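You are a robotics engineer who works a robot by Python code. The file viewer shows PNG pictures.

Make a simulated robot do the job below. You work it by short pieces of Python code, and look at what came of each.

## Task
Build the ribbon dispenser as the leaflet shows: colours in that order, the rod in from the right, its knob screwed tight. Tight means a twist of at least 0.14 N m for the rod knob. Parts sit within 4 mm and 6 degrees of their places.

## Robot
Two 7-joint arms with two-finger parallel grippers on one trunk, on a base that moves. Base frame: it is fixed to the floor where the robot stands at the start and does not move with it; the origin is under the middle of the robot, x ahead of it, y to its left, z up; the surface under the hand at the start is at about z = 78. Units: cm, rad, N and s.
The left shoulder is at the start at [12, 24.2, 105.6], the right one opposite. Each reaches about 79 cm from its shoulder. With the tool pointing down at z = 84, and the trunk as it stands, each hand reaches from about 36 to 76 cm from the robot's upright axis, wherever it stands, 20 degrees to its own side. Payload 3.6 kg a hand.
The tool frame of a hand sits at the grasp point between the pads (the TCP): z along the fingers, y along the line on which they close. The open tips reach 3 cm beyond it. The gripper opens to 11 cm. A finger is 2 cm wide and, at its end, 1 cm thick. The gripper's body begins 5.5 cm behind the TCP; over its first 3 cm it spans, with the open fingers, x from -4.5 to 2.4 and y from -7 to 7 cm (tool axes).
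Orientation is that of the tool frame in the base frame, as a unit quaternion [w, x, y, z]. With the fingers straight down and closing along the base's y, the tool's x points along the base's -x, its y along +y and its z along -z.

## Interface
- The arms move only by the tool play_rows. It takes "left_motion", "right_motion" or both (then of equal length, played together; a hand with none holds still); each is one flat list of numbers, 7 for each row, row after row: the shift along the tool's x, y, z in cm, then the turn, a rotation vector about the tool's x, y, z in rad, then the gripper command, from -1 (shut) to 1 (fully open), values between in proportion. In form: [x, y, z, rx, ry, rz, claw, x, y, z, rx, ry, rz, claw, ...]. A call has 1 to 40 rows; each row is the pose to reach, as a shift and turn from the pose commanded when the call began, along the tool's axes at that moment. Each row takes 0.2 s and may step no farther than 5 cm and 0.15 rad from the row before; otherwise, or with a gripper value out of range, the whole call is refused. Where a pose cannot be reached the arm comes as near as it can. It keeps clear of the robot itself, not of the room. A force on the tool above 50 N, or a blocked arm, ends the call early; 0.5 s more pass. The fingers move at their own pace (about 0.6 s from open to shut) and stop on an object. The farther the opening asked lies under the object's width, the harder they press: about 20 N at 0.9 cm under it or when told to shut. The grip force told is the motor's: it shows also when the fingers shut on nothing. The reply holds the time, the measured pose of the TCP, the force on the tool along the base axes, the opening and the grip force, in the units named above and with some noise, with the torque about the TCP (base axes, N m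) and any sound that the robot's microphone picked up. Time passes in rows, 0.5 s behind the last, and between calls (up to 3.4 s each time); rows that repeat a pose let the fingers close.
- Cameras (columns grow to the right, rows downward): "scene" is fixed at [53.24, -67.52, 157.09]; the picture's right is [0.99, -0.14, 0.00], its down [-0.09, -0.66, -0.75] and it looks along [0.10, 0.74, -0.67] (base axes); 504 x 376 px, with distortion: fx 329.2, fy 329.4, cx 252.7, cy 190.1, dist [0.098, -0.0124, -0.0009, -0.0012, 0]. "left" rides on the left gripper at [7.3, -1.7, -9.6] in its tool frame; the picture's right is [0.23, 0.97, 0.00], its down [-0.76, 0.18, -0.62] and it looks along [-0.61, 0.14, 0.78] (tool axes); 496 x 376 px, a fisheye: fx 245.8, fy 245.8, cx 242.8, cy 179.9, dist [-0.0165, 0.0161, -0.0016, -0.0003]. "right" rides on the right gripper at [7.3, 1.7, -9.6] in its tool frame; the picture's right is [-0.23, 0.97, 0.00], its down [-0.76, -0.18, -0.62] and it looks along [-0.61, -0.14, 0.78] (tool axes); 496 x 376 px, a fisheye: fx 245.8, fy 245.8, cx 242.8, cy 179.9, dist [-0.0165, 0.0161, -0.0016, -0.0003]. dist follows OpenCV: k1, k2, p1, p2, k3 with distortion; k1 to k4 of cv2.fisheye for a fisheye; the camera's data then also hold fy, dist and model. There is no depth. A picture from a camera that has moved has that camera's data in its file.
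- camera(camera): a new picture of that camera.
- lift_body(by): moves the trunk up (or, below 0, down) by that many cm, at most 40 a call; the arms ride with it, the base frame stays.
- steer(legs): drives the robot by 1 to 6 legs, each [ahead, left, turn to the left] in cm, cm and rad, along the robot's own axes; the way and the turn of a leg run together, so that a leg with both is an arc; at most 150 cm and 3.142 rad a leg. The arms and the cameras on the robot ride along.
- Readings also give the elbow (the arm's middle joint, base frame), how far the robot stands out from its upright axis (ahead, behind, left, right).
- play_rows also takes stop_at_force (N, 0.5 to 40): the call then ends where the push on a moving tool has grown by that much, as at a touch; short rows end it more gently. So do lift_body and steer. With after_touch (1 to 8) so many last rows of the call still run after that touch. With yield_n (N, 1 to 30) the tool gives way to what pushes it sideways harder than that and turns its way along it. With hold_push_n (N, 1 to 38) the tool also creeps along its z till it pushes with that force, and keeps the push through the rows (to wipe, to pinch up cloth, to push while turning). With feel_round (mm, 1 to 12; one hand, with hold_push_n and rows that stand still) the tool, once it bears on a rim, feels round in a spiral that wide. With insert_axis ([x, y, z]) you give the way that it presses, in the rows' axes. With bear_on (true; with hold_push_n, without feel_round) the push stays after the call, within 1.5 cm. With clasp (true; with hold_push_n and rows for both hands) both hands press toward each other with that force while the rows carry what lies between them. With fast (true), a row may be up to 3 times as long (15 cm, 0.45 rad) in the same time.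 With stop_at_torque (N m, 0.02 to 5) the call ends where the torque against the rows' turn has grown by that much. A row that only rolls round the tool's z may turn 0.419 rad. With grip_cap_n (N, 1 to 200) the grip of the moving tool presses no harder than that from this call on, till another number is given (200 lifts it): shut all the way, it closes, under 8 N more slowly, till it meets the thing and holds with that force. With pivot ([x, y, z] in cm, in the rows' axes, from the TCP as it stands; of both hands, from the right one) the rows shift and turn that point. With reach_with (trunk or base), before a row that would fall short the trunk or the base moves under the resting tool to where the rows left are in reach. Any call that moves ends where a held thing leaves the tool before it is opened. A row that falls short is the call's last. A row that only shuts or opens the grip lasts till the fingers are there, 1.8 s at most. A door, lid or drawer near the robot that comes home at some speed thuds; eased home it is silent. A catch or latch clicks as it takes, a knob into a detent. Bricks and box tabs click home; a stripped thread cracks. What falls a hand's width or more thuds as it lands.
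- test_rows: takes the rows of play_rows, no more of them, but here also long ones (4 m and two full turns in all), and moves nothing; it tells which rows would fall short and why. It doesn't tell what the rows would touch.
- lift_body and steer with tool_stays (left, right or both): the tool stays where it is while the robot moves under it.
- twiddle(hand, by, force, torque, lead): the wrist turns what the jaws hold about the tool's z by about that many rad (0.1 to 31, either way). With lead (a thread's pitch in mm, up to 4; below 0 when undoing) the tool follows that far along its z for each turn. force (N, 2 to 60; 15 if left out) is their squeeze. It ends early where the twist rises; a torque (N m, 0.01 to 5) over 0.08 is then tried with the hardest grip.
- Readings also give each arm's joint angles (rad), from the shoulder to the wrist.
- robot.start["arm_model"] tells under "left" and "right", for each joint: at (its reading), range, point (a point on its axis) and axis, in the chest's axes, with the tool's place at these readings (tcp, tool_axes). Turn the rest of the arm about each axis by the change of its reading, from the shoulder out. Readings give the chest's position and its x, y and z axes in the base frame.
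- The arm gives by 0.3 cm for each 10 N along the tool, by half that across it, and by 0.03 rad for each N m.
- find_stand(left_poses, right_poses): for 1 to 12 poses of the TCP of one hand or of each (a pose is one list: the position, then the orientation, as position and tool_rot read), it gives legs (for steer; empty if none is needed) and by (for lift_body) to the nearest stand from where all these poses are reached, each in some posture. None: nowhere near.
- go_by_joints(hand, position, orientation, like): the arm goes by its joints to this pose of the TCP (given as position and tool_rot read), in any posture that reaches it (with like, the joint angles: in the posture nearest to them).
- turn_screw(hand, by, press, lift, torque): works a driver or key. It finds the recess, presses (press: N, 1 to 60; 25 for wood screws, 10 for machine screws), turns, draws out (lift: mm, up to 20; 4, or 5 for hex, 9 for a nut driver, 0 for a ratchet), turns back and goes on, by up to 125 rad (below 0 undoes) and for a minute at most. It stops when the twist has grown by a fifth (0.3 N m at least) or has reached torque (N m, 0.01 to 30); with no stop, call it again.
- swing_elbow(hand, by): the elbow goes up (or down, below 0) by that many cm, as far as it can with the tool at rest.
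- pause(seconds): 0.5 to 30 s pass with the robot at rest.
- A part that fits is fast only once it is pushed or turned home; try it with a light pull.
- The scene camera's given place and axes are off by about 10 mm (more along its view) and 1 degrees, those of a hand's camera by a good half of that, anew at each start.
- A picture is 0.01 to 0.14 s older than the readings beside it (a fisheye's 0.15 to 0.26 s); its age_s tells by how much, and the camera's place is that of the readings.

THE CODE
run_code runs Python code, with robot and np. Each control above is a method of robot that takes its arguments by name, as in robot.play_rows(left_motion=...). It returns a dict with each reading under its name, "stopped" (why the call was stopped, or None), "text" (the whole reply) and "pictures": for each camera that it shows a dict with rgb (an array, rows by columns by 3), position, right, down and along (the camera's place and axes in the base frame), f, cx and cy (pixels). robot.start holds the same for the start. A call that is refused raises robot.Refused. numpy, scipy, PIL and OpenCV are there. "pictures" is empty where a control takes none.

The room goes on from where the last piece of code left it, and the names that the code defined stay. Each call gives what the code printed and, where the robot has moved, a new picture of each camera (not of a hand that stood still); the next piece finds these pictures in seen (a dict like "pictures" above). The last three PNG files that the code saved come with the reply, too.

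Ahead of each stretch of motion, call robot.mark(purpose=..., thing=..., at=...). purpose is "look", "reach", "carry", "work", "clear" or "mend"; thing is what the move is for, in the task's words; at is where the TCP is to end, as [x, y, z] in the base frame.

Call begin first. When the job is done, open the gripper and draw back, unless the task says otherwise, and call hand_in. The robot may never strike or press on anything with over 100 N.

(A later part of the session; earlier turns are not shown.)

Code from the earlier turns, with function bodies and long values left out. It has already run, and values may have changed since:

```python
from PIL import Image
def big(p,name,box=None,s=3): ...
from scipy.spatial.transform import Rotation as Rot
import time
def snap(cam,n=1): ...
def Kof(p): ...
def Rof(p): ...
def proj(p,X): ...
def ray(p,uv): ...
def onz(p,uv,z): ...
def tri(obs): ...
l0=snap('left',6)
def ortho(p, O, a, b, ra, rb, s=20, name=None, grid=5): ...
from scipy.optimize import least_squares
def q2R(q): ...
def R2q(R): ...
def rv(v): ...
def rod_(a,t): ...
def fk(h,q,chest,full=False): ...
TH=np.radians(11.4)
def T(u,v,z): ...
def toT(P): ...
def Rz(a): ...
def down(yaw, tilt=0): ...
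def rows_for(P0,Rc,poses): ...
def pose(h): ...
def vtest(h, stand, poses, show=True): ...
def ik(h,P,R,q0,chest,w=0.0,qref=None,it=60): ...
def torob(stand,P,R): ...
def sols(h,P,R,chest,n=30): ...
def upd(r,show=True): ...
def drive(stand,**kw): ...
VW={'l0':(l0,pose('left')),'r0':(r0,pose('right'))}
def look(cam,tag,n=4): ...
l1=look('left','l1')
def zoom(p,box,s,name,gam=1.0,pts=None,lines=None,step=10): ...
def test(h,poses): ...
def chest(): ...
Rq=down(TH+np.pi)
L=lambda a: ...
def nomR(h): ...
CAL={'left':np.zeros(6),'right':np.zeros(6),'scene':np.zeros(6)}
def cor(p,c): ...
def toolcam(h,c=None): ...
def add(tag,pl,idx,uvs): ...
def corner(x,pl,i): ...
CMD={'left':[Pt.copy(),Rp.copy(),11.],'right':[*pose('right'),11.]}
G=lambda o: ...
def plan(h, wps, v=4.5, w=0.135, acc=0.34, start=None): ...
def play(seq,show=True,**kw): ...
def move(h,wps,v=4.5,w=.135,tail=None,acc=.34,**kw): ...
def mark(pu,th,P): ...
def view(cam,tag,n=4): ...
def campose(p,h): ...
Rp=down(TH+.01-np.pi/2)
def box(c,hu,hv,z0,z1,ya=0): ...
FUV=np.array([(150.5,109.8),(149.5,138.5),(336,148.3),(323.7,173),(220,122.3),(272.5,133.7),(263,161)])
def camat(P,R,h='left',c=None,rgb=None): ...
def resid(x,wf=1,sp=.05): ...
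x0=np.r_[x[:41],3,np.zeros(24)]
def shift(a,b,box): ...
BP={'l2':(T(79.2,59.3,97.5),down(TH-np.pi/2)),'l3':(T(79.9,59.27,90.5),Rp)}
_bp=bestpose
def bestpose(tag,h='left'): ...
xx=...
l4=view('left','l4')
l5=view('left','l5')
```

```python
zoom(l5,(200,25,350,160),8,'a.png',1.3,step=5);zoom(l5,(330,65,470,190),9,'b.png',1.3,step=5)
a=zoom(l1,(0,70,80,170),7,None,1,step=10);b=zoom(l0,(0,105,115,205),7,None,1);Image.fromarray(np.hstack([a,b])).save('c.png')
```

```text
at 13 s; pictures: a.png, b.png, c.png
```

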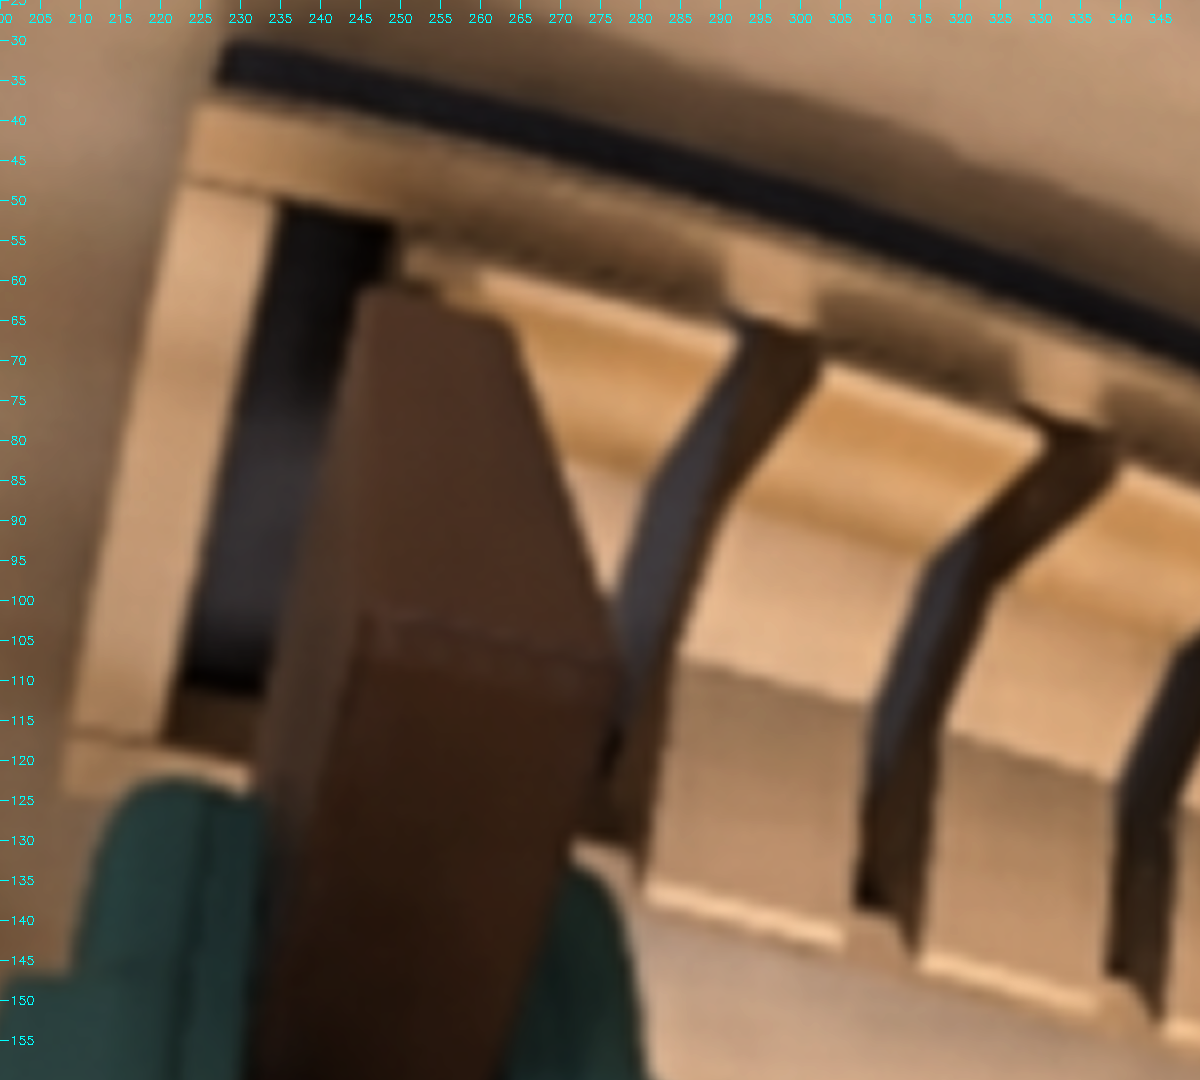

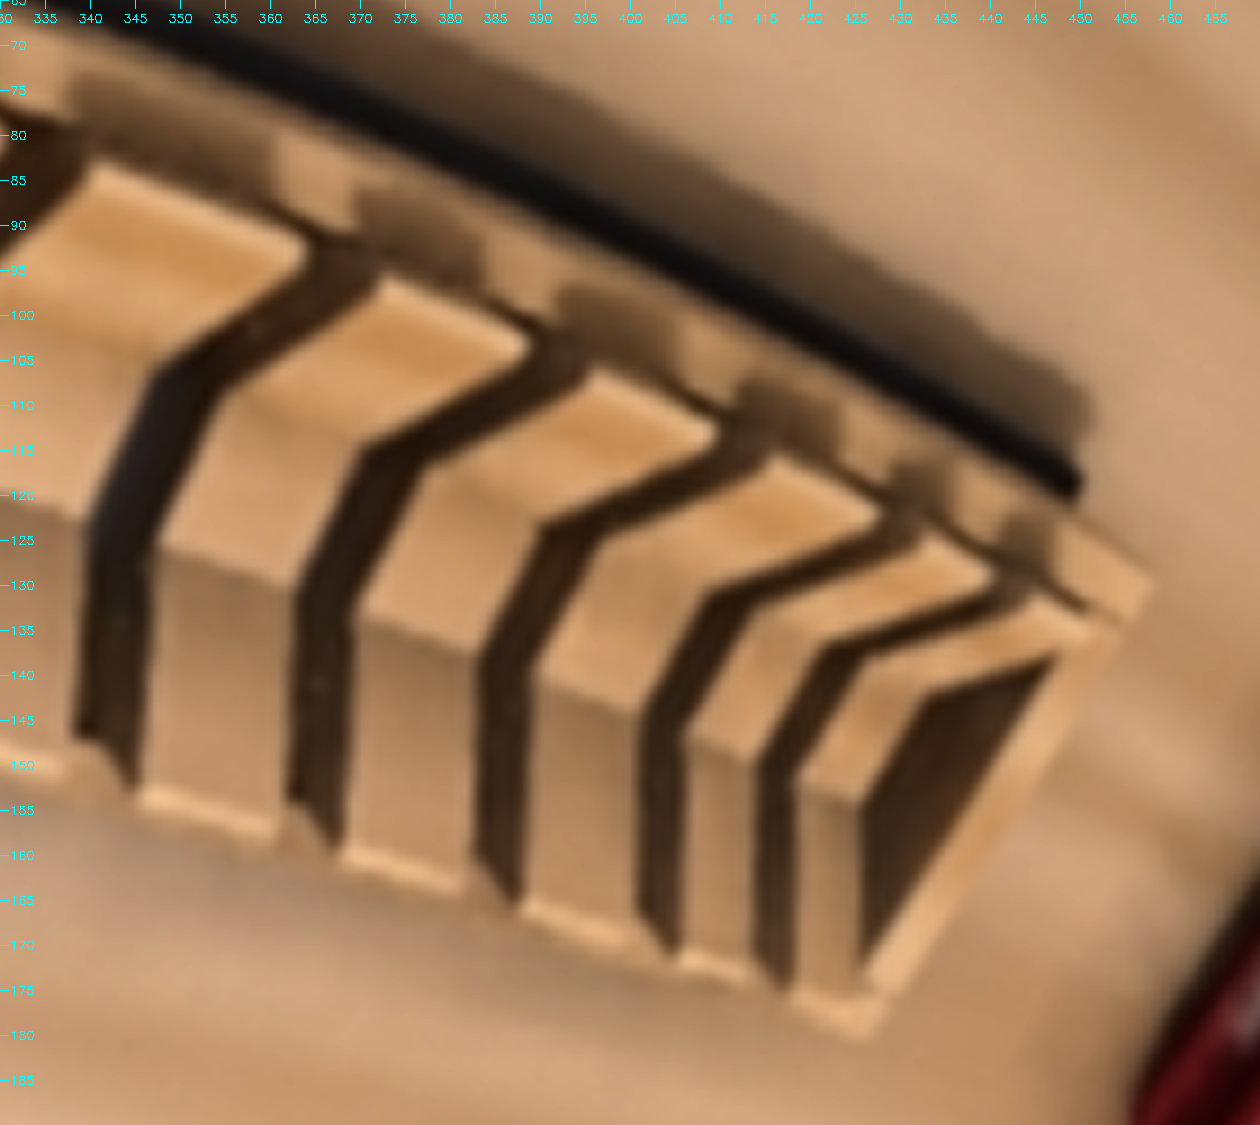

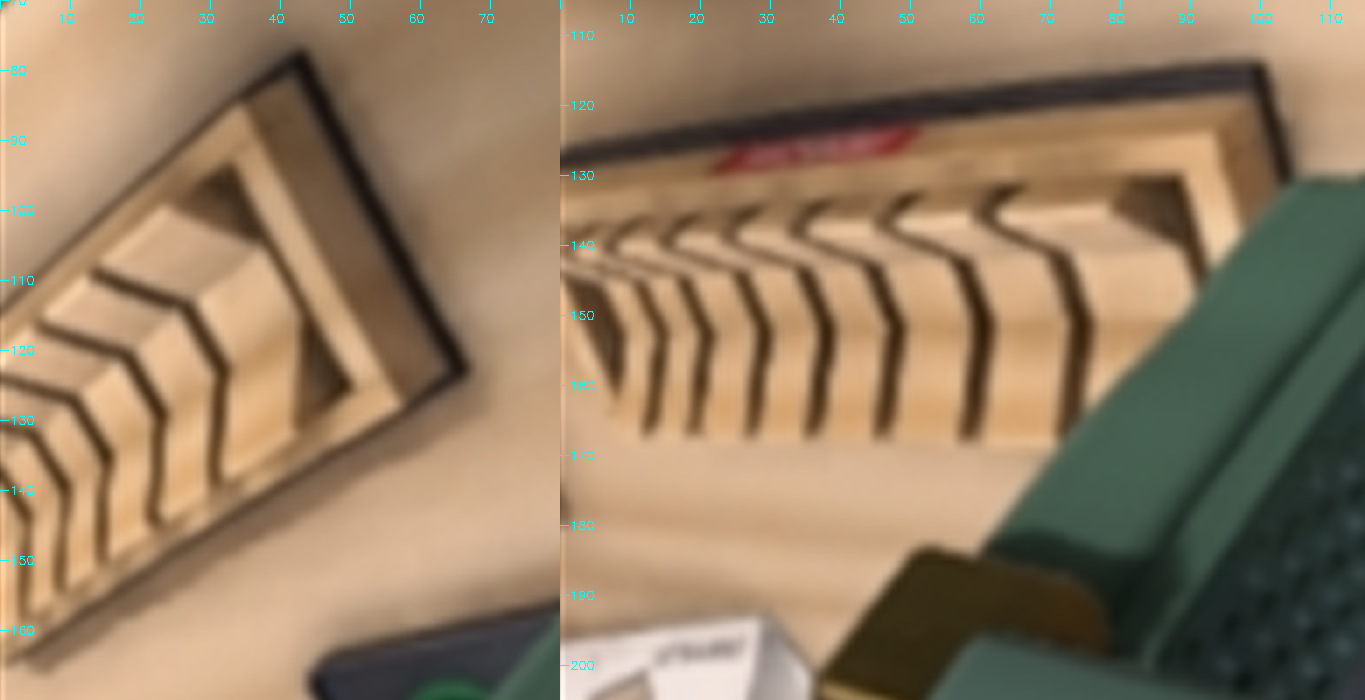

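```python
# base model: x=[u0,v0,yaw, zf, hi, ho, vLo,vLi,vRo, aA,zA,aB,zB, 16 cradle sides]
def Bp(b,a,l,z): return T(b[0]+a*np.cos(b[2])-l*np.sin(b[2]),b[1]+a*np.sin(b[2])+l*np.cos(b[2]),z)
def bpt(b,key):
    if key[0]=='f':
        _,s,io,e=key;return Bp(b,s*b[4 if io=='i' else 5],b[e],b[3])
    _,j,c=key;l=(b[13+int(np.floor(j))]+b[13+int(np.ceil(j))])/2
    a,z={'A':(b[9],b[10]),'B':(b[11],b[12]),'C':(-b[11],b[12]),'D':(-b[9],b[10])}[c];return Bp(b,a,l,z)
BO=[('l5',('f',1,'o',6),(224.5,37.7)),('l1',('f',1,'o',6),(57.7,127.7)),('l5',('f',-1,'o',6),(207.7,123.7)),('l1',('f',-1,'o',6),(35,84.5)),('l0',('f',-1,'o',6),(93.7,123.5)),
('l5',('f',1,'i',7),(234.7,49.7)),('l1',('f',1,'i',7),(50.7,125)),('l5',('f',-1,'i',7),(220.2,118.2)),('l1',('f',-1,'i',7),(33.7,92.7)),('l0',('f',-1,'i',7),(89.3,130)),('l5',('f',1,'o',8),(458.5,129.5)),('l5',('f',-1,'o',8),(426,180.7))]
cr={1:[(292.5,67.5),(280.8,85.5)],2:[(303,71),(291,88.5),(285,107),(280.7,136.3)],3:[(330.5,80),(316,95),(308.7,113),(306,142.5)],4:[(340.3,83.3),(324.7,99),(318,116),(315,145.3)],5:[(364.5,92.5),(347,106.3),(339.8,123),(337.5,150.7)],6:[(372.5,96),(354.7,108.7),(347.3,125.5),(345.3,153.5)],7:[(389.3,103),(370,114.7),(363,130.5),(361,157.5)],8:[(396,106),(377,117),(369.5,132.7),(367.7,160)],9:[(410,112.7),(390,123.3),(383,138),(382,163.7)],10:[(416,115.7),(396.5,125.5),(389,140),(388,165.7)],11:[(428,122),(408.3,131),(401,144.7),(400.5,169.7)],12:[(433.3,124.3),(413.7,132.7),(406,146.3),(405.5,171.3)],13:[(441,128.7),(421,137),(414,149.7),(413.5,173.5)],14:[(445,131),(426,138.5),(418.7,151.7),(418,175.5)],15:[(451.5,134.5),(433,142.3),(425.7,154.3),(425.5,177.5)],0:[(250.5,56.5)]}
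for j,v in cr.items():
    for c,uv in zip('ABCD',v): BO.append(('l5',('c',j,c),uv))
for g,(c,b_) in enumerate([((27.3,113.3),(32.3,123)),((18.7,120.7),(23,129)),((11,127),(15.3,135.3))]): BO+=[('l1',('c',2*g+1.5,'C'),c),('l1',('c',2*g+1.5,'B'),b_)]
for g,(c,b_) in enumerate([((72.3,141.7),(74.5,151.5)),((58.3,142.3),(60.5,152)),((45.7,142.5),(48,152)),((35.7,143.3),(38,152.7)),((26.7,143.7),(29,152.7)),((19,144),(21,153)),((12,145),(14.3,153))]): BO+=[('l0',('c',2*g+1.5,'C'),c),('l0',('c',2*g+1.5,'B'),b_)]
def cam(tag,h='left'): return camat(*bestpose(tag,h),h,None,VW[tag][0]['rgb'])
cams={k:cam(k) for k in ['l0','l1','l5']}
def rb(b): return np.r_[np.concatenate([proj(cams[t],bpt(b,k))[0]-uv for t,k,uv in BO]),b[6]+b[8]]
b0=np.r_[54.4,0,0,80,3.7,4.7,15,14,-15,3.4,80.7,1.1,79,np.linspace(12,-12,16)]
s=least_squares(rb,b0);B=s.x;print(B[:2],round(B[2],4),B[3:13],np.sqrt(np.mean(s.fun**2)));print(B[13:]);print(-np.diff(B[13:]))
print(s.fun[:24])
print('left slot',toT(Bp(B,0,(B[7]+B[13])/2,B[3])),B[7]-B[13])
tc=toolcam('left')
def ony(p,uv,y):
    d=ray(p,uv);t=(y-p['position'][1])/d[:,1];return p['position']+d*t[:,None]
# held plate corners in the tool frame
hp=[(246,101.7),(278,108),(225,221.5),(240.3,224),(245.7,60.7),(264,65.5)]
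def rh(y):
    c=np.array([(3.6,-.7,0),(3.6,.7,0),(-3.6,-.7,0),(-3.6,.7,0),(3.6,-.7,y[4]),(3.6,.7,y[4])]);return (proj(tc,c@rv([0,y[3],0]).T+y[:3])-hp).ravel()
s=least_squares(rh,[0,0,0,0,8.8]);print(s.x,s.fun)
```

```text
[54.16 -0.47] -0.0058 [ 80.86   3.55   4.55  15.92  14.73 -15.92   3.5   82.6    1.05  80.24] 0.7916171038873914
[ 13.25   9.52   8.44   5.7    4.64   1.87   0.86  -1.37  -2.36  -4.56  -5.6   -7.81  -8.8  -10.44 -11.44 -13.1 ]
[3.73 1.08 2.74 1.06 2.76 1.02 2.22 1.   2.2  1.04 2.21 0.99 1.65 0.99 1.66]
[-0.22 -0.84 -1.4  -0.25 -0.74 -1.24 -1.67 -0.17 -1.06 -0.46  0.03 -0.25 -0.62  0.07 -0.37 -1.96 -1.47 -0.77 -0.76 -1.27  0.01 -0.7   0.69 -0.87]
left slot [54.24 13.52 80.86] 1.4796701350341817
[-0.34  0.18  0.5  -0.03 10.67] [ 1.75 -0.03  1.64  1.11 -6.08 -1.56  2.05 -0.21  0.41  0.78 -1.33 -0.18]
at 13 s; pictures: none, as the robot has not moved
```

```python
from scipy.ndimage import map_coordinates, gaussian_filter
from scipy.spatial import ConvexHull
def hull(pts): return ConvexHull(np.array(pts,float)).equations
def occluded(C,X,hulls,eps=.06):
    D=X-C;Ln=np.linalg.norm(D,axis=1);D=D/Ln[:,None];out=np.zeros(len(X),bool)
    for E in hulls:
        n=E[:,:3];num=-(n@C+E[:,3]+.01);den=D@n.T
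        with np.errstate(divide='ignore',invalid='ignore'): t=num/den
        t0=np.where(den<0,t,-1e9).max(1);t1=np.where(den>0,t,1e9).min(1)
        out|=(t0<t1)&(t0<Ln-eps)&(t1>0)
    return out
def bx(x0,x1,y0,y1,z0,z1): return np.array([(a,b,c) for a in(x0,x1) for b in(y0,y1) for c in(z0,z1)],float)
def griphulls(P,R,o,m=.12):
    hs=[bx(-2.4,2.6,-7.3,7.3,-12,-5.2)]
    for s in(-1,1):
        hs+=[bx(-1.-m,1.+m,s*(o/2-m),s*(o/2+1.05+m),-6,3+m),bx(-1.05-m,1.05+m,s*(o/2-m),s*(o/2+1.55+m),-6,1.1),bx(-1.4,1.4,s*(o/2),s*(o/2+1.9),-6,-3.2)]
    return [hull(P+h@R.T) for h in hs]
def findedges(p,X,Xt,sr=2.5,minG=5):
    # X: 3D samples, Xt: a point a bit further along the edge. Returns index, found pixel, normal, strength
    uv=proj(p,X);t=proj(p,Xt)-uv;t/=np.linalg.norm(t,axis=1)[:,None]+1e-9;n=np.c_[-t[:,1],t[:,0]]
    ds=np.arange(-sr-1,sr+1.01,.125);img=p['rgb'].astype(float);pr=0
    for o in(-1,0,1):
        q=uv[:,None]+ds[None,:,None]*n[:,None]+o*t[:,None]
        pr=pr+np.stack([map_coordinates(img[...,c],[q[...,1],q[...,0]],order=3,mode='nearest') for c in range(3)],-1)/3
    g=np.linalg.norm(pr[:,8:]-pr[:,:-8],axis=2)/1.73;d=ds[4:-4];k=g.argmax(1)
    ok=(k>3)&(k<len(d)-4)&(g.max(1)>minG)&(uv[:,0]>4)&(uv[:,0]<491)&(uv[:,1]>4)&(uv[:,1]<371)&(np.hypot(uv[:,0]-243,uv[:,1]-180)<272)
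    w=np.maximum(g-.75*g.max(1,keepdims=True),0)*(np.abs(d[None]-d[k][:,None])<1.3);off=(w*d).sum(1)/(w.sum(1)+1e-9)
    lum=pr.mean(2);i=np.arange(len(k));pol=np.sign(lum[i,k+8]-lum[i,k])
    return ok,uv+off[:,None]*n,n,g.max(1),pol
def base_edges(b):
    E=[]
    for j in range(16):
        pts=[bpt(b,('c',j,c)) for c in 'ABCD']
        E+=[(pts[i],pts[i+1],4) for i in range(3)]
    zf=b[3]
    E+=[(Bp(b,-b[4],b[7],zf),Bp(b,b[4],b[7],zf),10),(Bp(b,-b[4],-b[7],zf),Bp(b,b[4],-b[7],zf),10)]
    for s in(-1,1):
        E+=[(Bp(b,s*b[4],b[7],zf),Bp(b,s*b[4],b[13],zf),3),(Bp(b,s*b[4],-b[7],zf),Bp(b,s*b[4],b[28],zf),3)]
        for g in range(7): E+=[(Bp(b,s*b[4],b[14+2*g],zf),Bp(b,s*b[4],b[15+2*g],zf),1)]
    return E
def base_hulls(b):
    H=[]
    for k in range(8):
        for s in(-1,1):
            H.append(hull([Bp(b,a,b[13+2*k+i],z) for i in(0,1) for a,z in[(s*b[9],b[10]),(s*b[11],b[12]),(s*b[11],78.2),(s*b[9],78.2)]]))
    for s in(-1,1):
        H.append(hull([Bp(b,*p) for p in bx(s*b[4],s*b[5],b[8],b[6],78,b[3])]));H.append(hull([Bp(b,*p) for p in bx(-b[5],b[5],s*b[7],s*b[6],78,b[3])]))
    return H
def plate_pts(u,v,ya,t,w,z): return lambda a,b,zz=None:T(u+a*np.cos(ya)-b*np.sin(ya),v+a*np.sin(ya)+b*np.cos(ya),z if zz is None else zz)
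def rack_edges(g,rk,skip=()):
    E=[];H=[]
    for i in range(9):
        e=i>=7;t=g[1 if e else 0]/2;w=g[3 if e else 2]/2;n=g[4]/2;z=g[6 if e else 5];f=plate_pts(*rk[i],t,w,z)
        for b0_,b1_ in([(-w,w)] if e else[(-w,-n),(n,w)]):
            E+=[(f(-t,b0_),f(-t,b1_),8 if e else 4,i),(f(t,b0_),f(t,b1_),8 if e else 4,i),(f(-t,b0_),f(t,b0_),1,i),(f(-t,b1_),f(t,b1_),1,i)]
            if i not in skip: H.append(hull([f(*p) for p in bx(-t,t,b0_,b1_,78,z)]))
    return E,H
def samples(E):
    X=[];Xt=[];I=[]
    for i,e in enumerate(E):
        for t in (np.linspace(.15,.85,e[2]) if e[2]>1 else[.5]): X.append(e[0]+t*(e[1]-e[0]));Xt.append(e[0]+(t+.02)*(e[1]-e[0]));I.append(i)
    return np.array(X),np.array(Xt),np.array(I)
zoom(cam('l5'),(200,20,470,190),5.5,'a.png',1.2,lines=[e[:2] for e in base_edges(B)]);
```

```text
at 13 s; pictures: a.png
```

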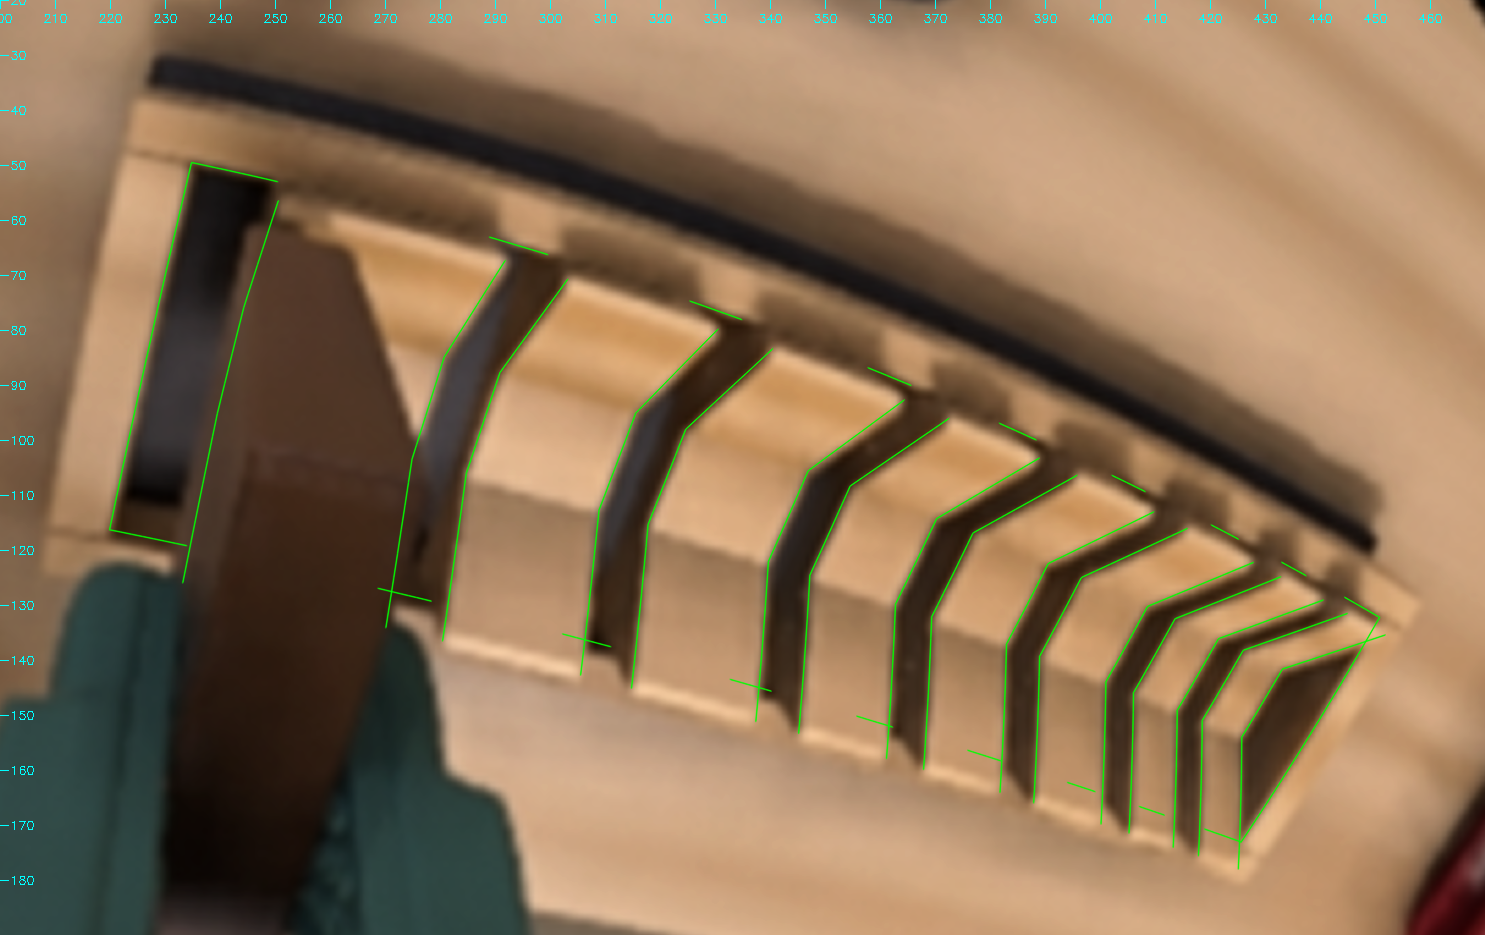

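```python
Rq=down(TH+np.pi-.005)
r=move('left',[(T(54.25,13.5,92.3),Rq,0)],v=2)
l6=view('left','l6');BP['l6']=tuple(CMD['left'][:2])
zoom(cam('l6'),(200,20,496,210),5,'a.png',1.,lines=[e[:2] for e in base_edges(B)]);
zoom(l6,(200,25,330,155),9,'b.png',.8,step=5);
```

```text
t 14.7 stopped: None
  left T [54.27 13.4  92.32] F [0.6, -0.2, -1.4] M [-0.02, 0.01, 0.01] open 1.38 19.8 q [ 1.75  0.62 -1.26  2.1   2.48 -2.31 -0.32]
  right T [ 41.83 -34.61 106.83] F [-0.5, -1.0, -1.1] M [0.0, -0.02, -0.01] open 11.0 0.0 q [ 2.38  0.88 -1.73  1.37 -2.2   2.4   2.74]
   left joints allow a turn about the tool's z of : [3.142, -4.363]
at 15 s; pictures: scene, left, a.png, b.png
```

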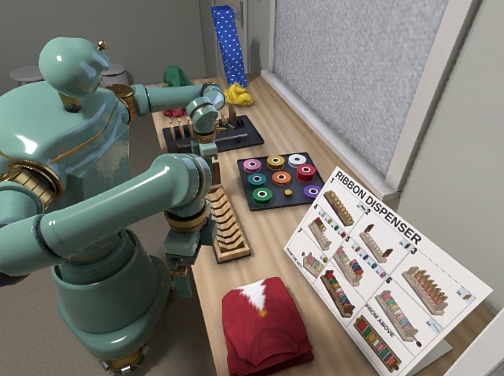

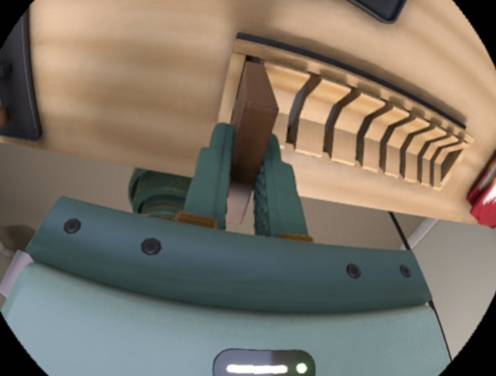

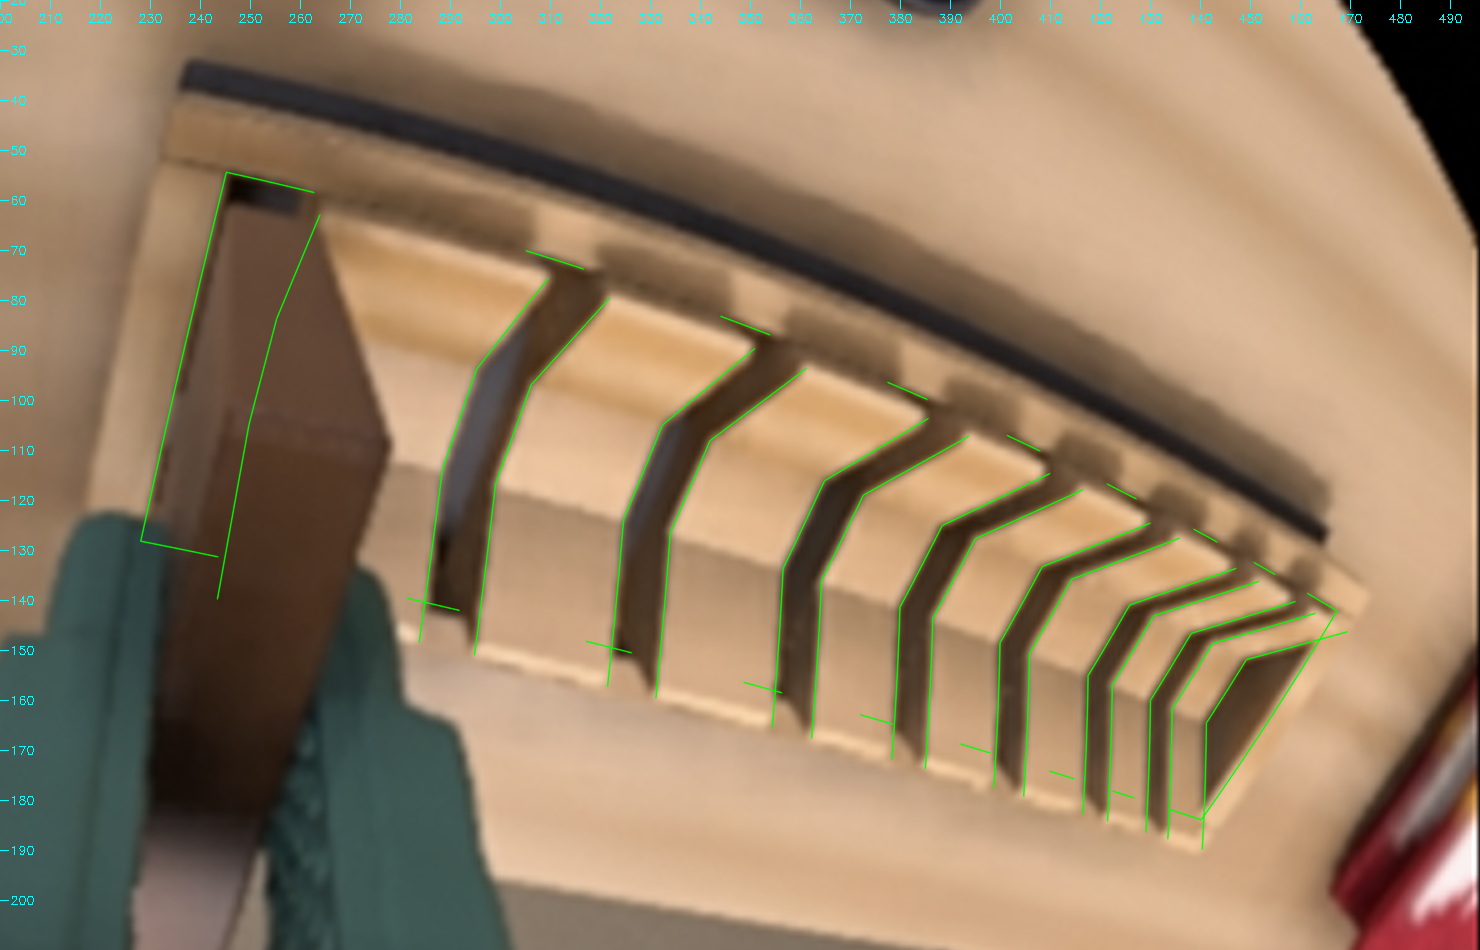

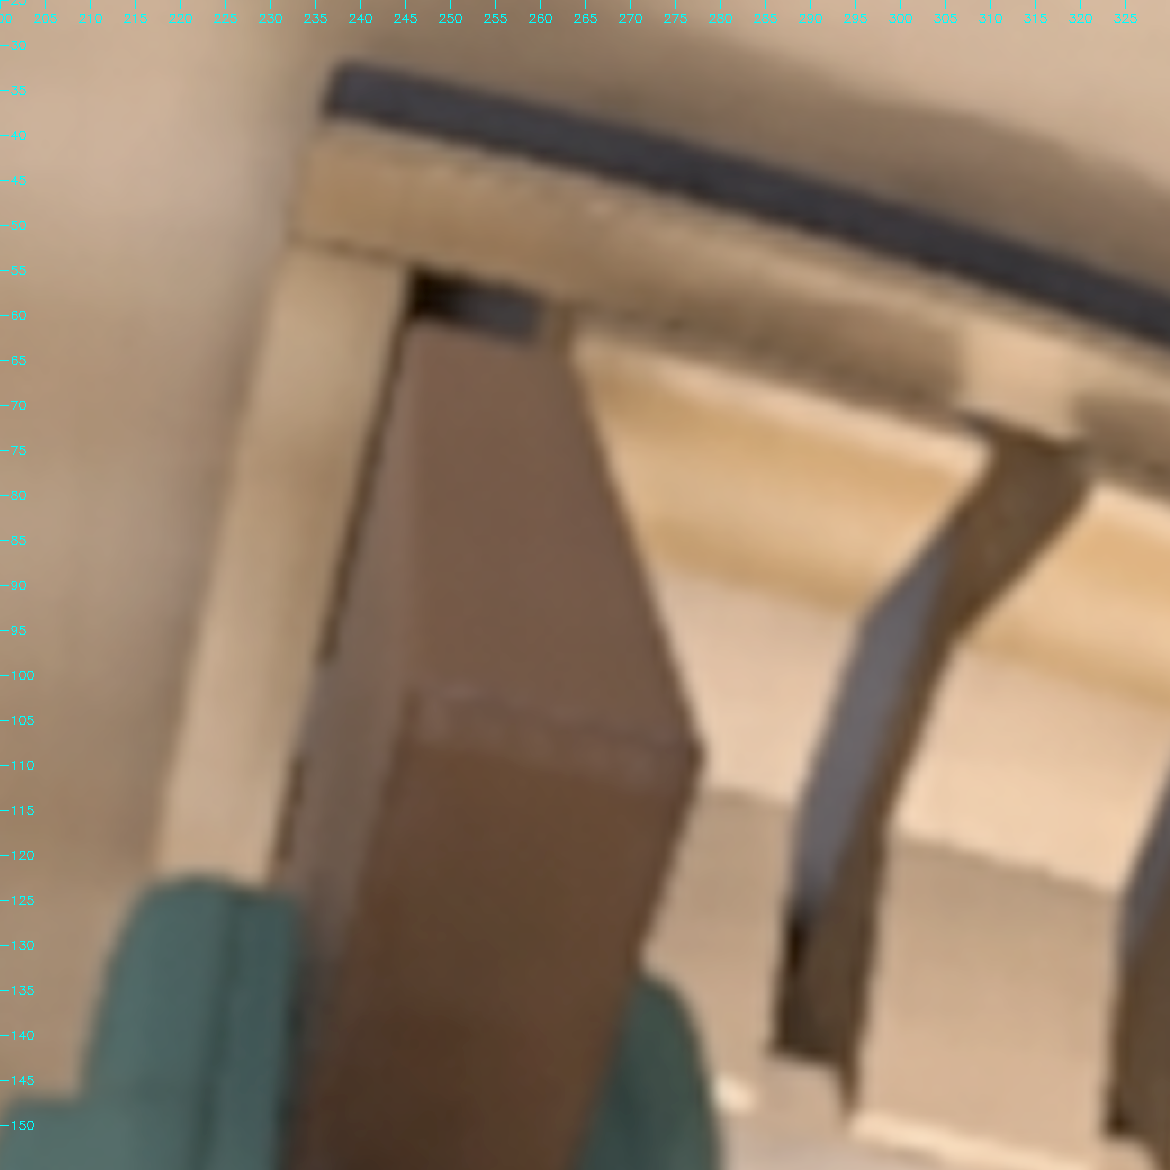

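```python
OPEN={'l0':11,'l1':11,'l2':11,'l3':2.8,'l4':1.4,'l5':1.4,'l6':1.4}
def held_pts(y,t,w): 
    Rm=rv([y[5],y[3],y[6]]);return lambda a,b,c:np.array(y[:3])+Rm@np.array([a*w/2,b*t/2,c*y[4]])
def held_edges(y,t,w):
    f=held_pts(y,t,w)
    return [(f(1,-1,1),f(1,1,1),4),(f(1,1,0),f(1,1,1),8),(f(1,-1,1),f(-1,-1,1),8),(f(-1,-.2,0),f(-1,1,0),3),(f(1,1,0),f(.4,1,0),3),(f(-.55,1,0),f(-1,1,0),3),(f(1,-1,0),f(1,1,0),4),(f(1,-1,0),f(1,-1,1),4)]
tg=['l0','l1','l2','l3','l4','l5','l6']
def unpack(x): return dict(c=x[:6],g=x[6:14],rk=x[14:41].reshape(-1,3),fz=x[41],b=x[42:71],y=x[71:78],bias=x[78],k=x[79:83],d=x[83:].reshape(-1,6))
def vcam(X,j):
    P,R=PB[j];d=X['d'][j];c=camat(P+d[:3],rv(d[3:])@R,'left',X['c'],VW[tg[j]][0]['rgb']);return intr(c,X['k']),P+d[:3],rv(d[3:])@R
def intr(c,k):
    c['f']=245.8*(1+k[0]);c['fy']=c['f'];c['cx']=242.8+k[1];c['cy']=179.9+k[2];c['dist']=l0['dist']+[k[3],0,0,0];return c
PB=[bestpose(t) for t in tg]
def alledges(X):
    Er,_=None,None
    g=X['g'];E=[]
    for i in range(9):
        e=i>=7;t=g[1 if e else 0]/2;w=g[3 if e else 2]/2;n=g[4]/2;f=plate_pts(*X['rk'][i],t,w,g[6 if e else 5])
        for b0_,b1_ in([(-w,w)] if e else[(-w,-n),(n,w)]):
            E+=[(f(-t,b0_),f(-t,b1_),6 if e else 3,i),(f(t,b0_),f(t,b1_),6 if e else 3,i),(f(-t,b0_),f(t,b0_),1,i),(f(-t,b1_),f(t,b1_),1,i)]
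    return E,base_edges(X['b']),held_edges(X['y'],g[1],g[3])
def fastS(E):
    A=np.array([e[0] for e in E]);Bq=np.array([e[1] for e in E]);I=np.repeat(np.arange(len(E)),[e[2] for e in E]);t=np.concatenate([np.linspace(.15,.85,e[2]) if e[2]>1 else[.5] for e in E])
    return A[I]+t[:,None]*(Bq-A)[I],(Bq-A)[I]*.02,I
def assoc(x,sr):
    X=unpack(x);Es=alledges(X);Ss=[fastS(e) for e in Es];M=[]
    Hr=rack_edges(X['g'],X['rk'])[1];Hb=base_hulls(X['b'])
    for j,t in enumerate(tg):
        c,P,R=vcam(X,j);Hg=griphulls(P,R,OPEN[t]);f=held_pts(X['y'],X['g'][1]+.2,X['g'][3]+.3)
        Hh=[hull([P+R@f(*p) for p in bx(-1,1,-1,1,0,1)])] if j>=4 else []
        for w_,H in[(0,Hr+Hg+Hh),(1,Hb+Hg+Hh),(2,Hg)]:
            if w_==0 and j>4 or w_==1 and j in(2,3,4) or w_==2 and j<5: continue
            Xs,D,I=Ss[w_]
            if w_==2: Xs=P+Xs@R.T;D=D@R.T
            ok,uv,n,g_,pol=findedges(c,Xs,Xs+D,sr);ok&=~occluded(c['position'],Xs,H)
            if w_==0 and j==4: ok&=np.array([Es[0][i][3]!=8 for i in I])
            if w_==1 and j<2: ok&=np.array([i>=48 for i in I])
            i=np.where(ok)[0];M.append((j,w_,i,uv[i],n[i],pol[i]))
    return M
def rfull(x,M,split=False):
    X=unpack(x);Ss=[fastS(e)[0] for e in alledges(X)];r=[];cs=[vcam(X,j) for j in range(len(tg))]
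    for j,w_,i,uv,n,pol in M:
        c,P,R=cs[j];Xs=Ss[w_][i]
        if w_==2: Xs=P+Xs@R.T
        r.append(((proj(c,Xs)-uv)*n).sum(1)-pol*X['bias'])
    r.append(np.concatenate([proj(cs[tg.index(t)][0],bpt(X['b'],k))[0]-uv for t,k,uv in BO])*.5)
    hw=X['g'][7];z=X['fz']
    r.append((proj(intr(toolcam('left',X['c']),X['k']),[(hw,-5.49,z),(-hw,-5.49,z),(hw,5.49,z),(-hw,5.49,z),(hw,-1.41,z),(hw,1.41,z),(-hw,1.41,z)])-FUV).ravel())
    y=X['y'];r.append(np.r_[X['c'][:3]/.4,X['c'][3:]/.007,(hw-1)/.1,(z-3)/.1,X['b'][6]+X['b'][8],y[1]/.03,y[3]/.01,y[5]/.002,y[6]/.002,(y[2]+y[4]-8.8)/.5,X['k']/KS,(X['d']/([.06]*3+[.001]*3)).ravel()]*.6)
    return r if split else np.concatenate(r)
KS=np.array([1e-4,.01,.01,1e-4])
Bi=B.copy();Bi[3]=81.4
xf=np.r_[xx[:42],Bi,[0,0,.15,0,8.8,0,0],0,np.zeros(4),np.zeros(6*len(tg))]
t0=time.time()
for sr in[3,2,1.5]:
    M=assoc(xf,sr);s=least_squares(rfull,xf,args=(M,),loss='soft_l1',f_scale=.4,x_scale='jac',max_nfev=8);xf=s.x
X=unpack(xf)
def rep(X):
    for k,v in X.items(): print(k,np.round(v,4 if k in'cdyk' else 3).tolist())
rep(X);print([(m[0],m[1],len(m[2]),round(float(np.sqrt(np.mean(r**2))),2)) for m,r in zip(M,rfull(xf,M,True))],time.time()-t0)
print(rfull(xf,M,True)[-3][:24]*2,rfull(xf,M,True)[-2])
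c,P,R=vcam(X,6)
zoom(c,(200,20,496,230),5,'a.png',1.,lines=[e[:2] for e in base_edges(X['b'])]+[[P+R@e[0],P+R@e[1]] for e in held_edges(X['y'],X['g'][1],X['g'][3])]);
```

```text
c [0.1771, 0.1404, 0.6537, -0.0008, 0.0155, 0.0023]
g [1.004, 1.393, 7.191, 7.173, 1.5, 84.755, 86.654, 0.961]
rk [[47.823, 58.898, 0.008], [51.782, 58.919, 0.011], [55.764, 58.955, 0.004], [59.758, 58.97, 0.003], [63.745, 58.989, 0.004], [67.745, 59.007, 0.005], [71.753, 59.022, 0.005], [75.751, 58.974, 0.008], [79.784, 59.001, -0.003]]
fz 2.998
b [54.137, -0.196, -0.01, 80.981, 3.549, 4.535, 15.683, 14.477, -15.737, 3.445, 82.582, 1.042, 80.199, 13.05, 9.279, 8.27, 5.479, 4.483, 1.67, 0.699, -1.539, -2.499, -4.741, -5.69, -7.95, -8.88, -10.562, -11.468, -13.167]
y [0.0187, -0.0758, -0.288, -0.0066, 8.9201, 0.0014, -0.0001]
bias -0.083
k [-0.0, 0.0, -0.0, 0.0]
d [[-0.054, -0.0177, 0.0169, -0.0001, 0.0002, -0.0007], [-0.0773, -0.0417, 0.0525, -0.0007, -0.0, 0.0003], [0.0807, -0.0606, -0.0298, -0.0, -0.0004, -0.0001], [0.0259, -0.0074, -0.0391, 0.0001, -0.0002, 0.0001], [-0.0061, 0.0305, 0.0949, -0.0, 0.0001, 0.0001], [0.0138, 0.0406, -0.1203, 0.0008, -0.0002, 0.0001], [0.0078, 0.071, 0.011, -0.0006, -0.0, 0.0001]]
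[(0, 0, 39, 0.26), (0, 1, 12, 0.11), (1, 0, 86, 0.33), (1, 1, 14, 0.11), (2, 0, 125, 0.16), (3, 0, 84, 0.23), (4, 0, 59, 0.27), (5, 1, 206, 0.24), (5, 2, 21, 0.35), (6, 1, 202, 0.28), (6, 2, 21, 0.32)] 26.671113967895508
[-0.   -0.58 -0.61  0.34 -0.75 -0.45 -0.91  0.53 -0.42  0.57  0.48  0.13  0.14  0.7  -0.18 -1.1  -0.76 -0.1  -0.18 -0.32 -0.05 -0.12  0.1  -0.  ] [-0.01  0.42  0.13  1.05 -0.16  0.16 -0.04  0.23  1.89  0.06 -0.69 -0.94 -0.22 -0.52]
at 15 s; pictures: a.png
```

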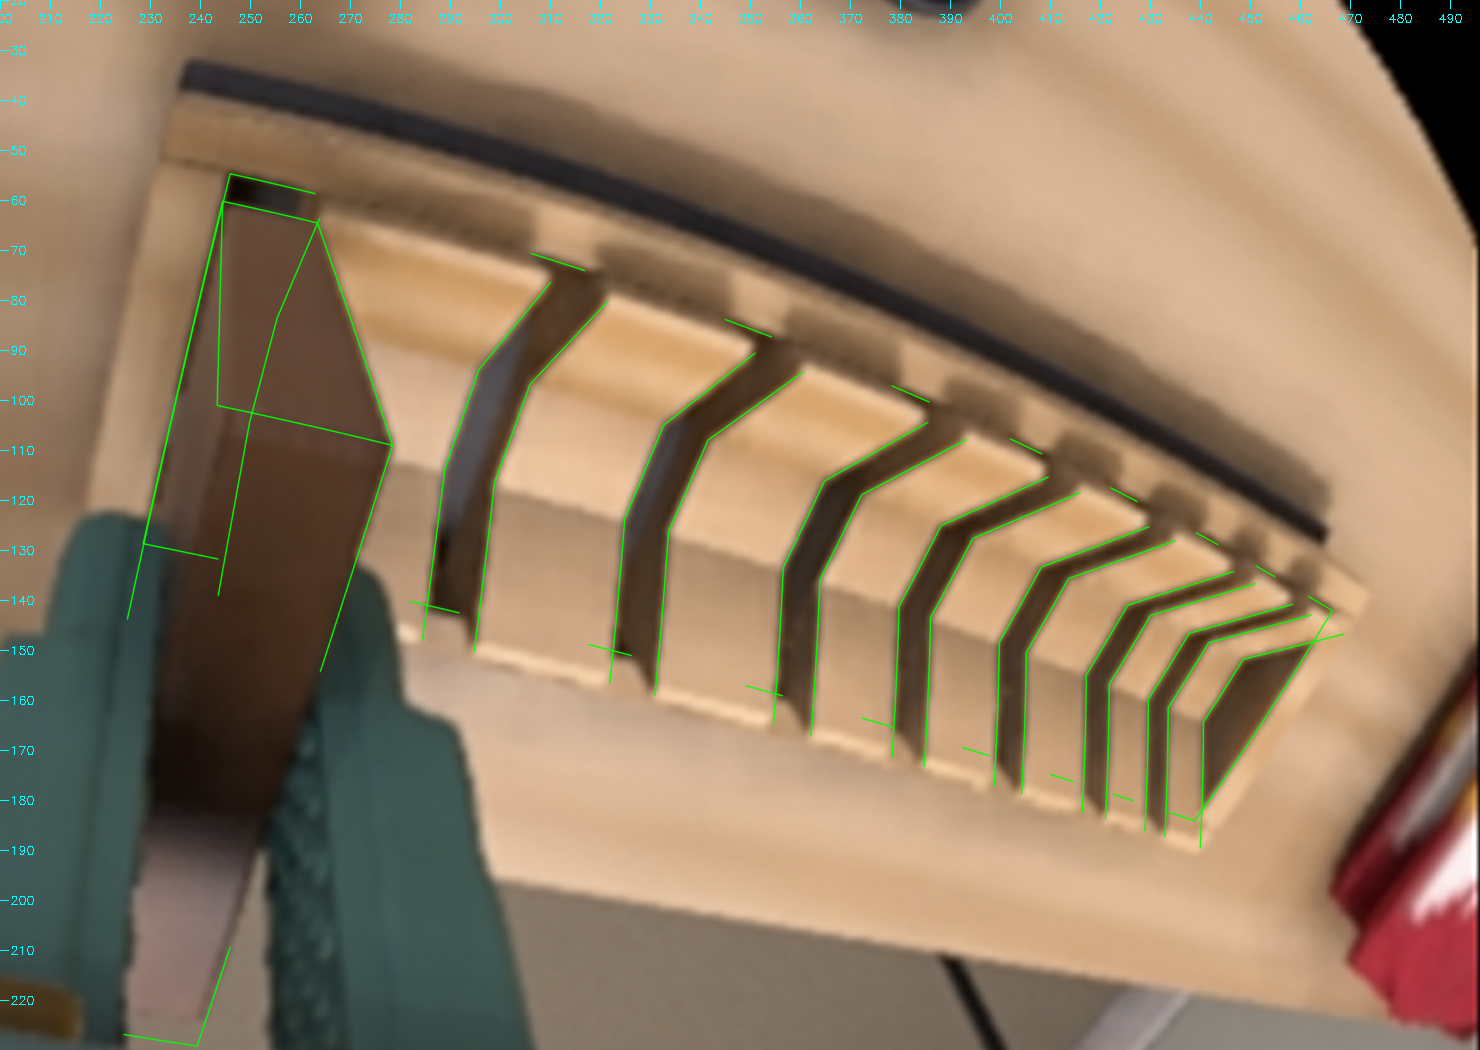

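```python
from scipy.ndimage import spline_filter
_LIN={}
def lin(p):
    k=id(p['rgb'])
    if k not in _LIN or _LIN[k][0] is not p['rgb']: _LIN[k]=(p['rgb'],[spline_filter((p['rgb'][...,c]/255.)**2.2,3) for c in range(3)])
    return _LIN[k][1]
def findedges(p,X,Xt,sr=2.5,minG=5):
    uv=proj(p,X);t=proj(p,Xt)-uv;t/=np.linalg.norm(t,axis=1)[:,None]+1e-9;n=np.c_[-t[:,1],t[:,0]]
    ds=np.arange(-sr-1,sr+1.01,.125);img=lin(p);pr=0
    for o in(-1,0,1):
        q=uv[:,None]+ds[None,:,None]*n[:,None]+o*t[:,None]
        pr=pr+np.stack([map_coordinates(img[c],[q[...,1],q[...,0]],order=3,mode='nearest',prefilter=False) for c in range(3)],-1)/3
    g=np.linalg.norm(pr[:,8:]-pr[:,:-8],axis=2)/1.73;d=ds[4:-4];k=g.argmax(1);i=np.arange(len(k))
    pg=np.maximum(pr,0)**(1/2.2)*255;gg=np.linalg.norm(pg[i,k+8]-pg[i,k],axis=1)/1.73
    ok=(k>3)&(k<len(d)-4)&(gg>minG)&(uv[:,0]>4)&(uv[:,0]<491)&(uv[:,1]>4)&(uv[:,1]<371)&(np.hypot(uv[:,0]-243,uv[:,1]-180)<272)
    w=np.maximum(g-.75*g.max(1,keepdims=True),0)*(np.abs(d[None]-d[k][:,None])<1.3);off=(w*d).sum(1)/(w.sum(1)+1e-9)
    lum=pg.mean(2);pol=np.clip((lum[i,k+8]-lum[i,k])/40,-1,1)
    return ok,uv+off[:,None]*n,n,gg,pol
def rh(y):
    f=held_pts([y[0],y[1],y[2],0,y[3],0,0],1.4,7.17);return (proj(toolcam('left',X['c']),[f(1,-1,0),f(1,1,0),f(-1,1,0),f(1,-1,1),f(1,1,1)])-np.array(hp)[[0,1,3,4,5]]).ravel()
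s=least_squares(rh,[0,0,0,8.8]);print(s.x,s.fun)
xf[71:78]=[s.x[0],s.x[1],s.x[2],0,s.x[3],0,0]
_rf=rfull
def rfull2(x,M):
    b=x[42:71];gaps=b[14:27:2]-b[15:28:2]
    return np.r_[_rf(x,M),(gaps-gaps.mean())/.01,(b[13]+b[28])/.01]
for sr in[2.5,2,1.5]:
    M=assoc(xf,sr);s=least_squares(rfull2,xf,args=(M,),loss='soft_l1',f_scale=.4,x_scale='jac',max_nfev=8);xf=s.x
X=unpack(xf);rep(X);print(-np.diff(X['b'][13:]));print([(m[0],m[1],len(m[2]),round(float(np.sqrt(np.mean(r**2))),2)) for m,r in zip(M,rfull(xf,M,True))])
c,P,R=vcam(X,6)
zoom(c,(200,20,496,230),5,'a.png',1.,lines=[e[:2] for e in base_edges(X['b'])]+[[P+R@e[0],P+R@e[1]] for e in held_edges(X['y'],X['g'][1],X['g'][3])]);
f=held_pts(X['y'],X['g'][1],X['g'][3]);b=X['b']
print('plate bottom',toT(P+R@f(1,0,1)),toT(P+R@f(-1,0,1)));print('slot',toT(Bp(b,b[4],(b[7]+b[13])/2,b[3])),toT(Bp(b,-b[4],(b[7]+b[13])/2,b[3])),b[7]-b[13])
print('tilt',Rot.from_matrix(R@Rq.T).as_rotvec()*1000)
```

```text
[-0.16  0.04  0.27  8.86] [-0.89 -0.56  0.37  0.76  0.55 -0.24  0.    0.23  0.26 -0.3 ]
c [0.1777, 0.1408, 0.6548, -0.0008, 0.0154, 0.0022]
g [0.979, 1.389, 7.17, 7.17, 1.532, 84.752, 86.659, 0.961]
rk [[47.816, 58.896, 0.003], [51.781, 58.918, 0.011], [55.767, 58.957, 0.004], [59.756, 58.97, 0.003], [63.744, 58.988, 0.004], [67.744, 59.006, 0.004], [71.752, 59.022, 0.004], [75.751, 58.97, 0.006], [79.788, 59.002, 0.0]]
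fz 2.998
b [54.136, -0.195, -0.01, 80.994, 3.566, 4.534, 15.682, 14.503, -15.727, 3.447, 82.58, 1.041, 80.202, 13.078, 9.27, 8.27, 5.477, 4.485, 1.68, 0.689, -1.527, -2.511, -4.721, -5.708, -7.922, -8.91, -10.521, -11.508, -13.115]
y [-0.1593, 0.0265, 0.2491, 0.0006, 8.9413, 0.0025, 0.0002]
bias -0.263
k [-0.0, -0.0001, -0.0, -0.0]
d [[-0.0512, -0.02, 0.0165, -0.0001, 0.0002, -0.0008], [-0.0743, -0.0407, 0.0595, -0.0005, -0.0001, 0.0002], [0.0794, -0.0598, -0.0261, -0.0, -0.0004, -0.0001], [0.0231, -0.0069, -0.0382, 0.0, -0.0001, 0.0], [-0.0046, 0.0327, 0.0946, -0.0001, 0.0001, 0.0001], [0.0128, 0.0418, -0.122, 0.0009, -0.0002, 0.0], [0.0127, 0.0674, 0.0078, -0.0006, -0.0001, 0.0002]]
[3.81 1.   2.79 0.99 2.81 0.99 2.22 0.98 2.21 0.99 2.21 0.99 1.61 0.99 1.61]
[(0, 0, 40, 0.23), (0, 1, 11, 0.12), (1, 0, 87, 0.25), (1, 1, 14, 0.13), (2, 0, 125, 0.15), (3, 0, 84, 0.21), (4, 0, 59, 0.27), (5, 1, 207, 0.27), (5, 2, 21, 0.32), (6, 1, 208, 0.26), (6, 2, 18, 0.29)]
plate bottom [57.71 13.55 83.1 ] [50.54 13.6  83.11]
slot [57.84 13.56 80.99] [50.71 13.63 80.99] 1.4255254348011999
tilt [ 2.93  1.76 -1.69]
at 15 s; pictures: a.png
```

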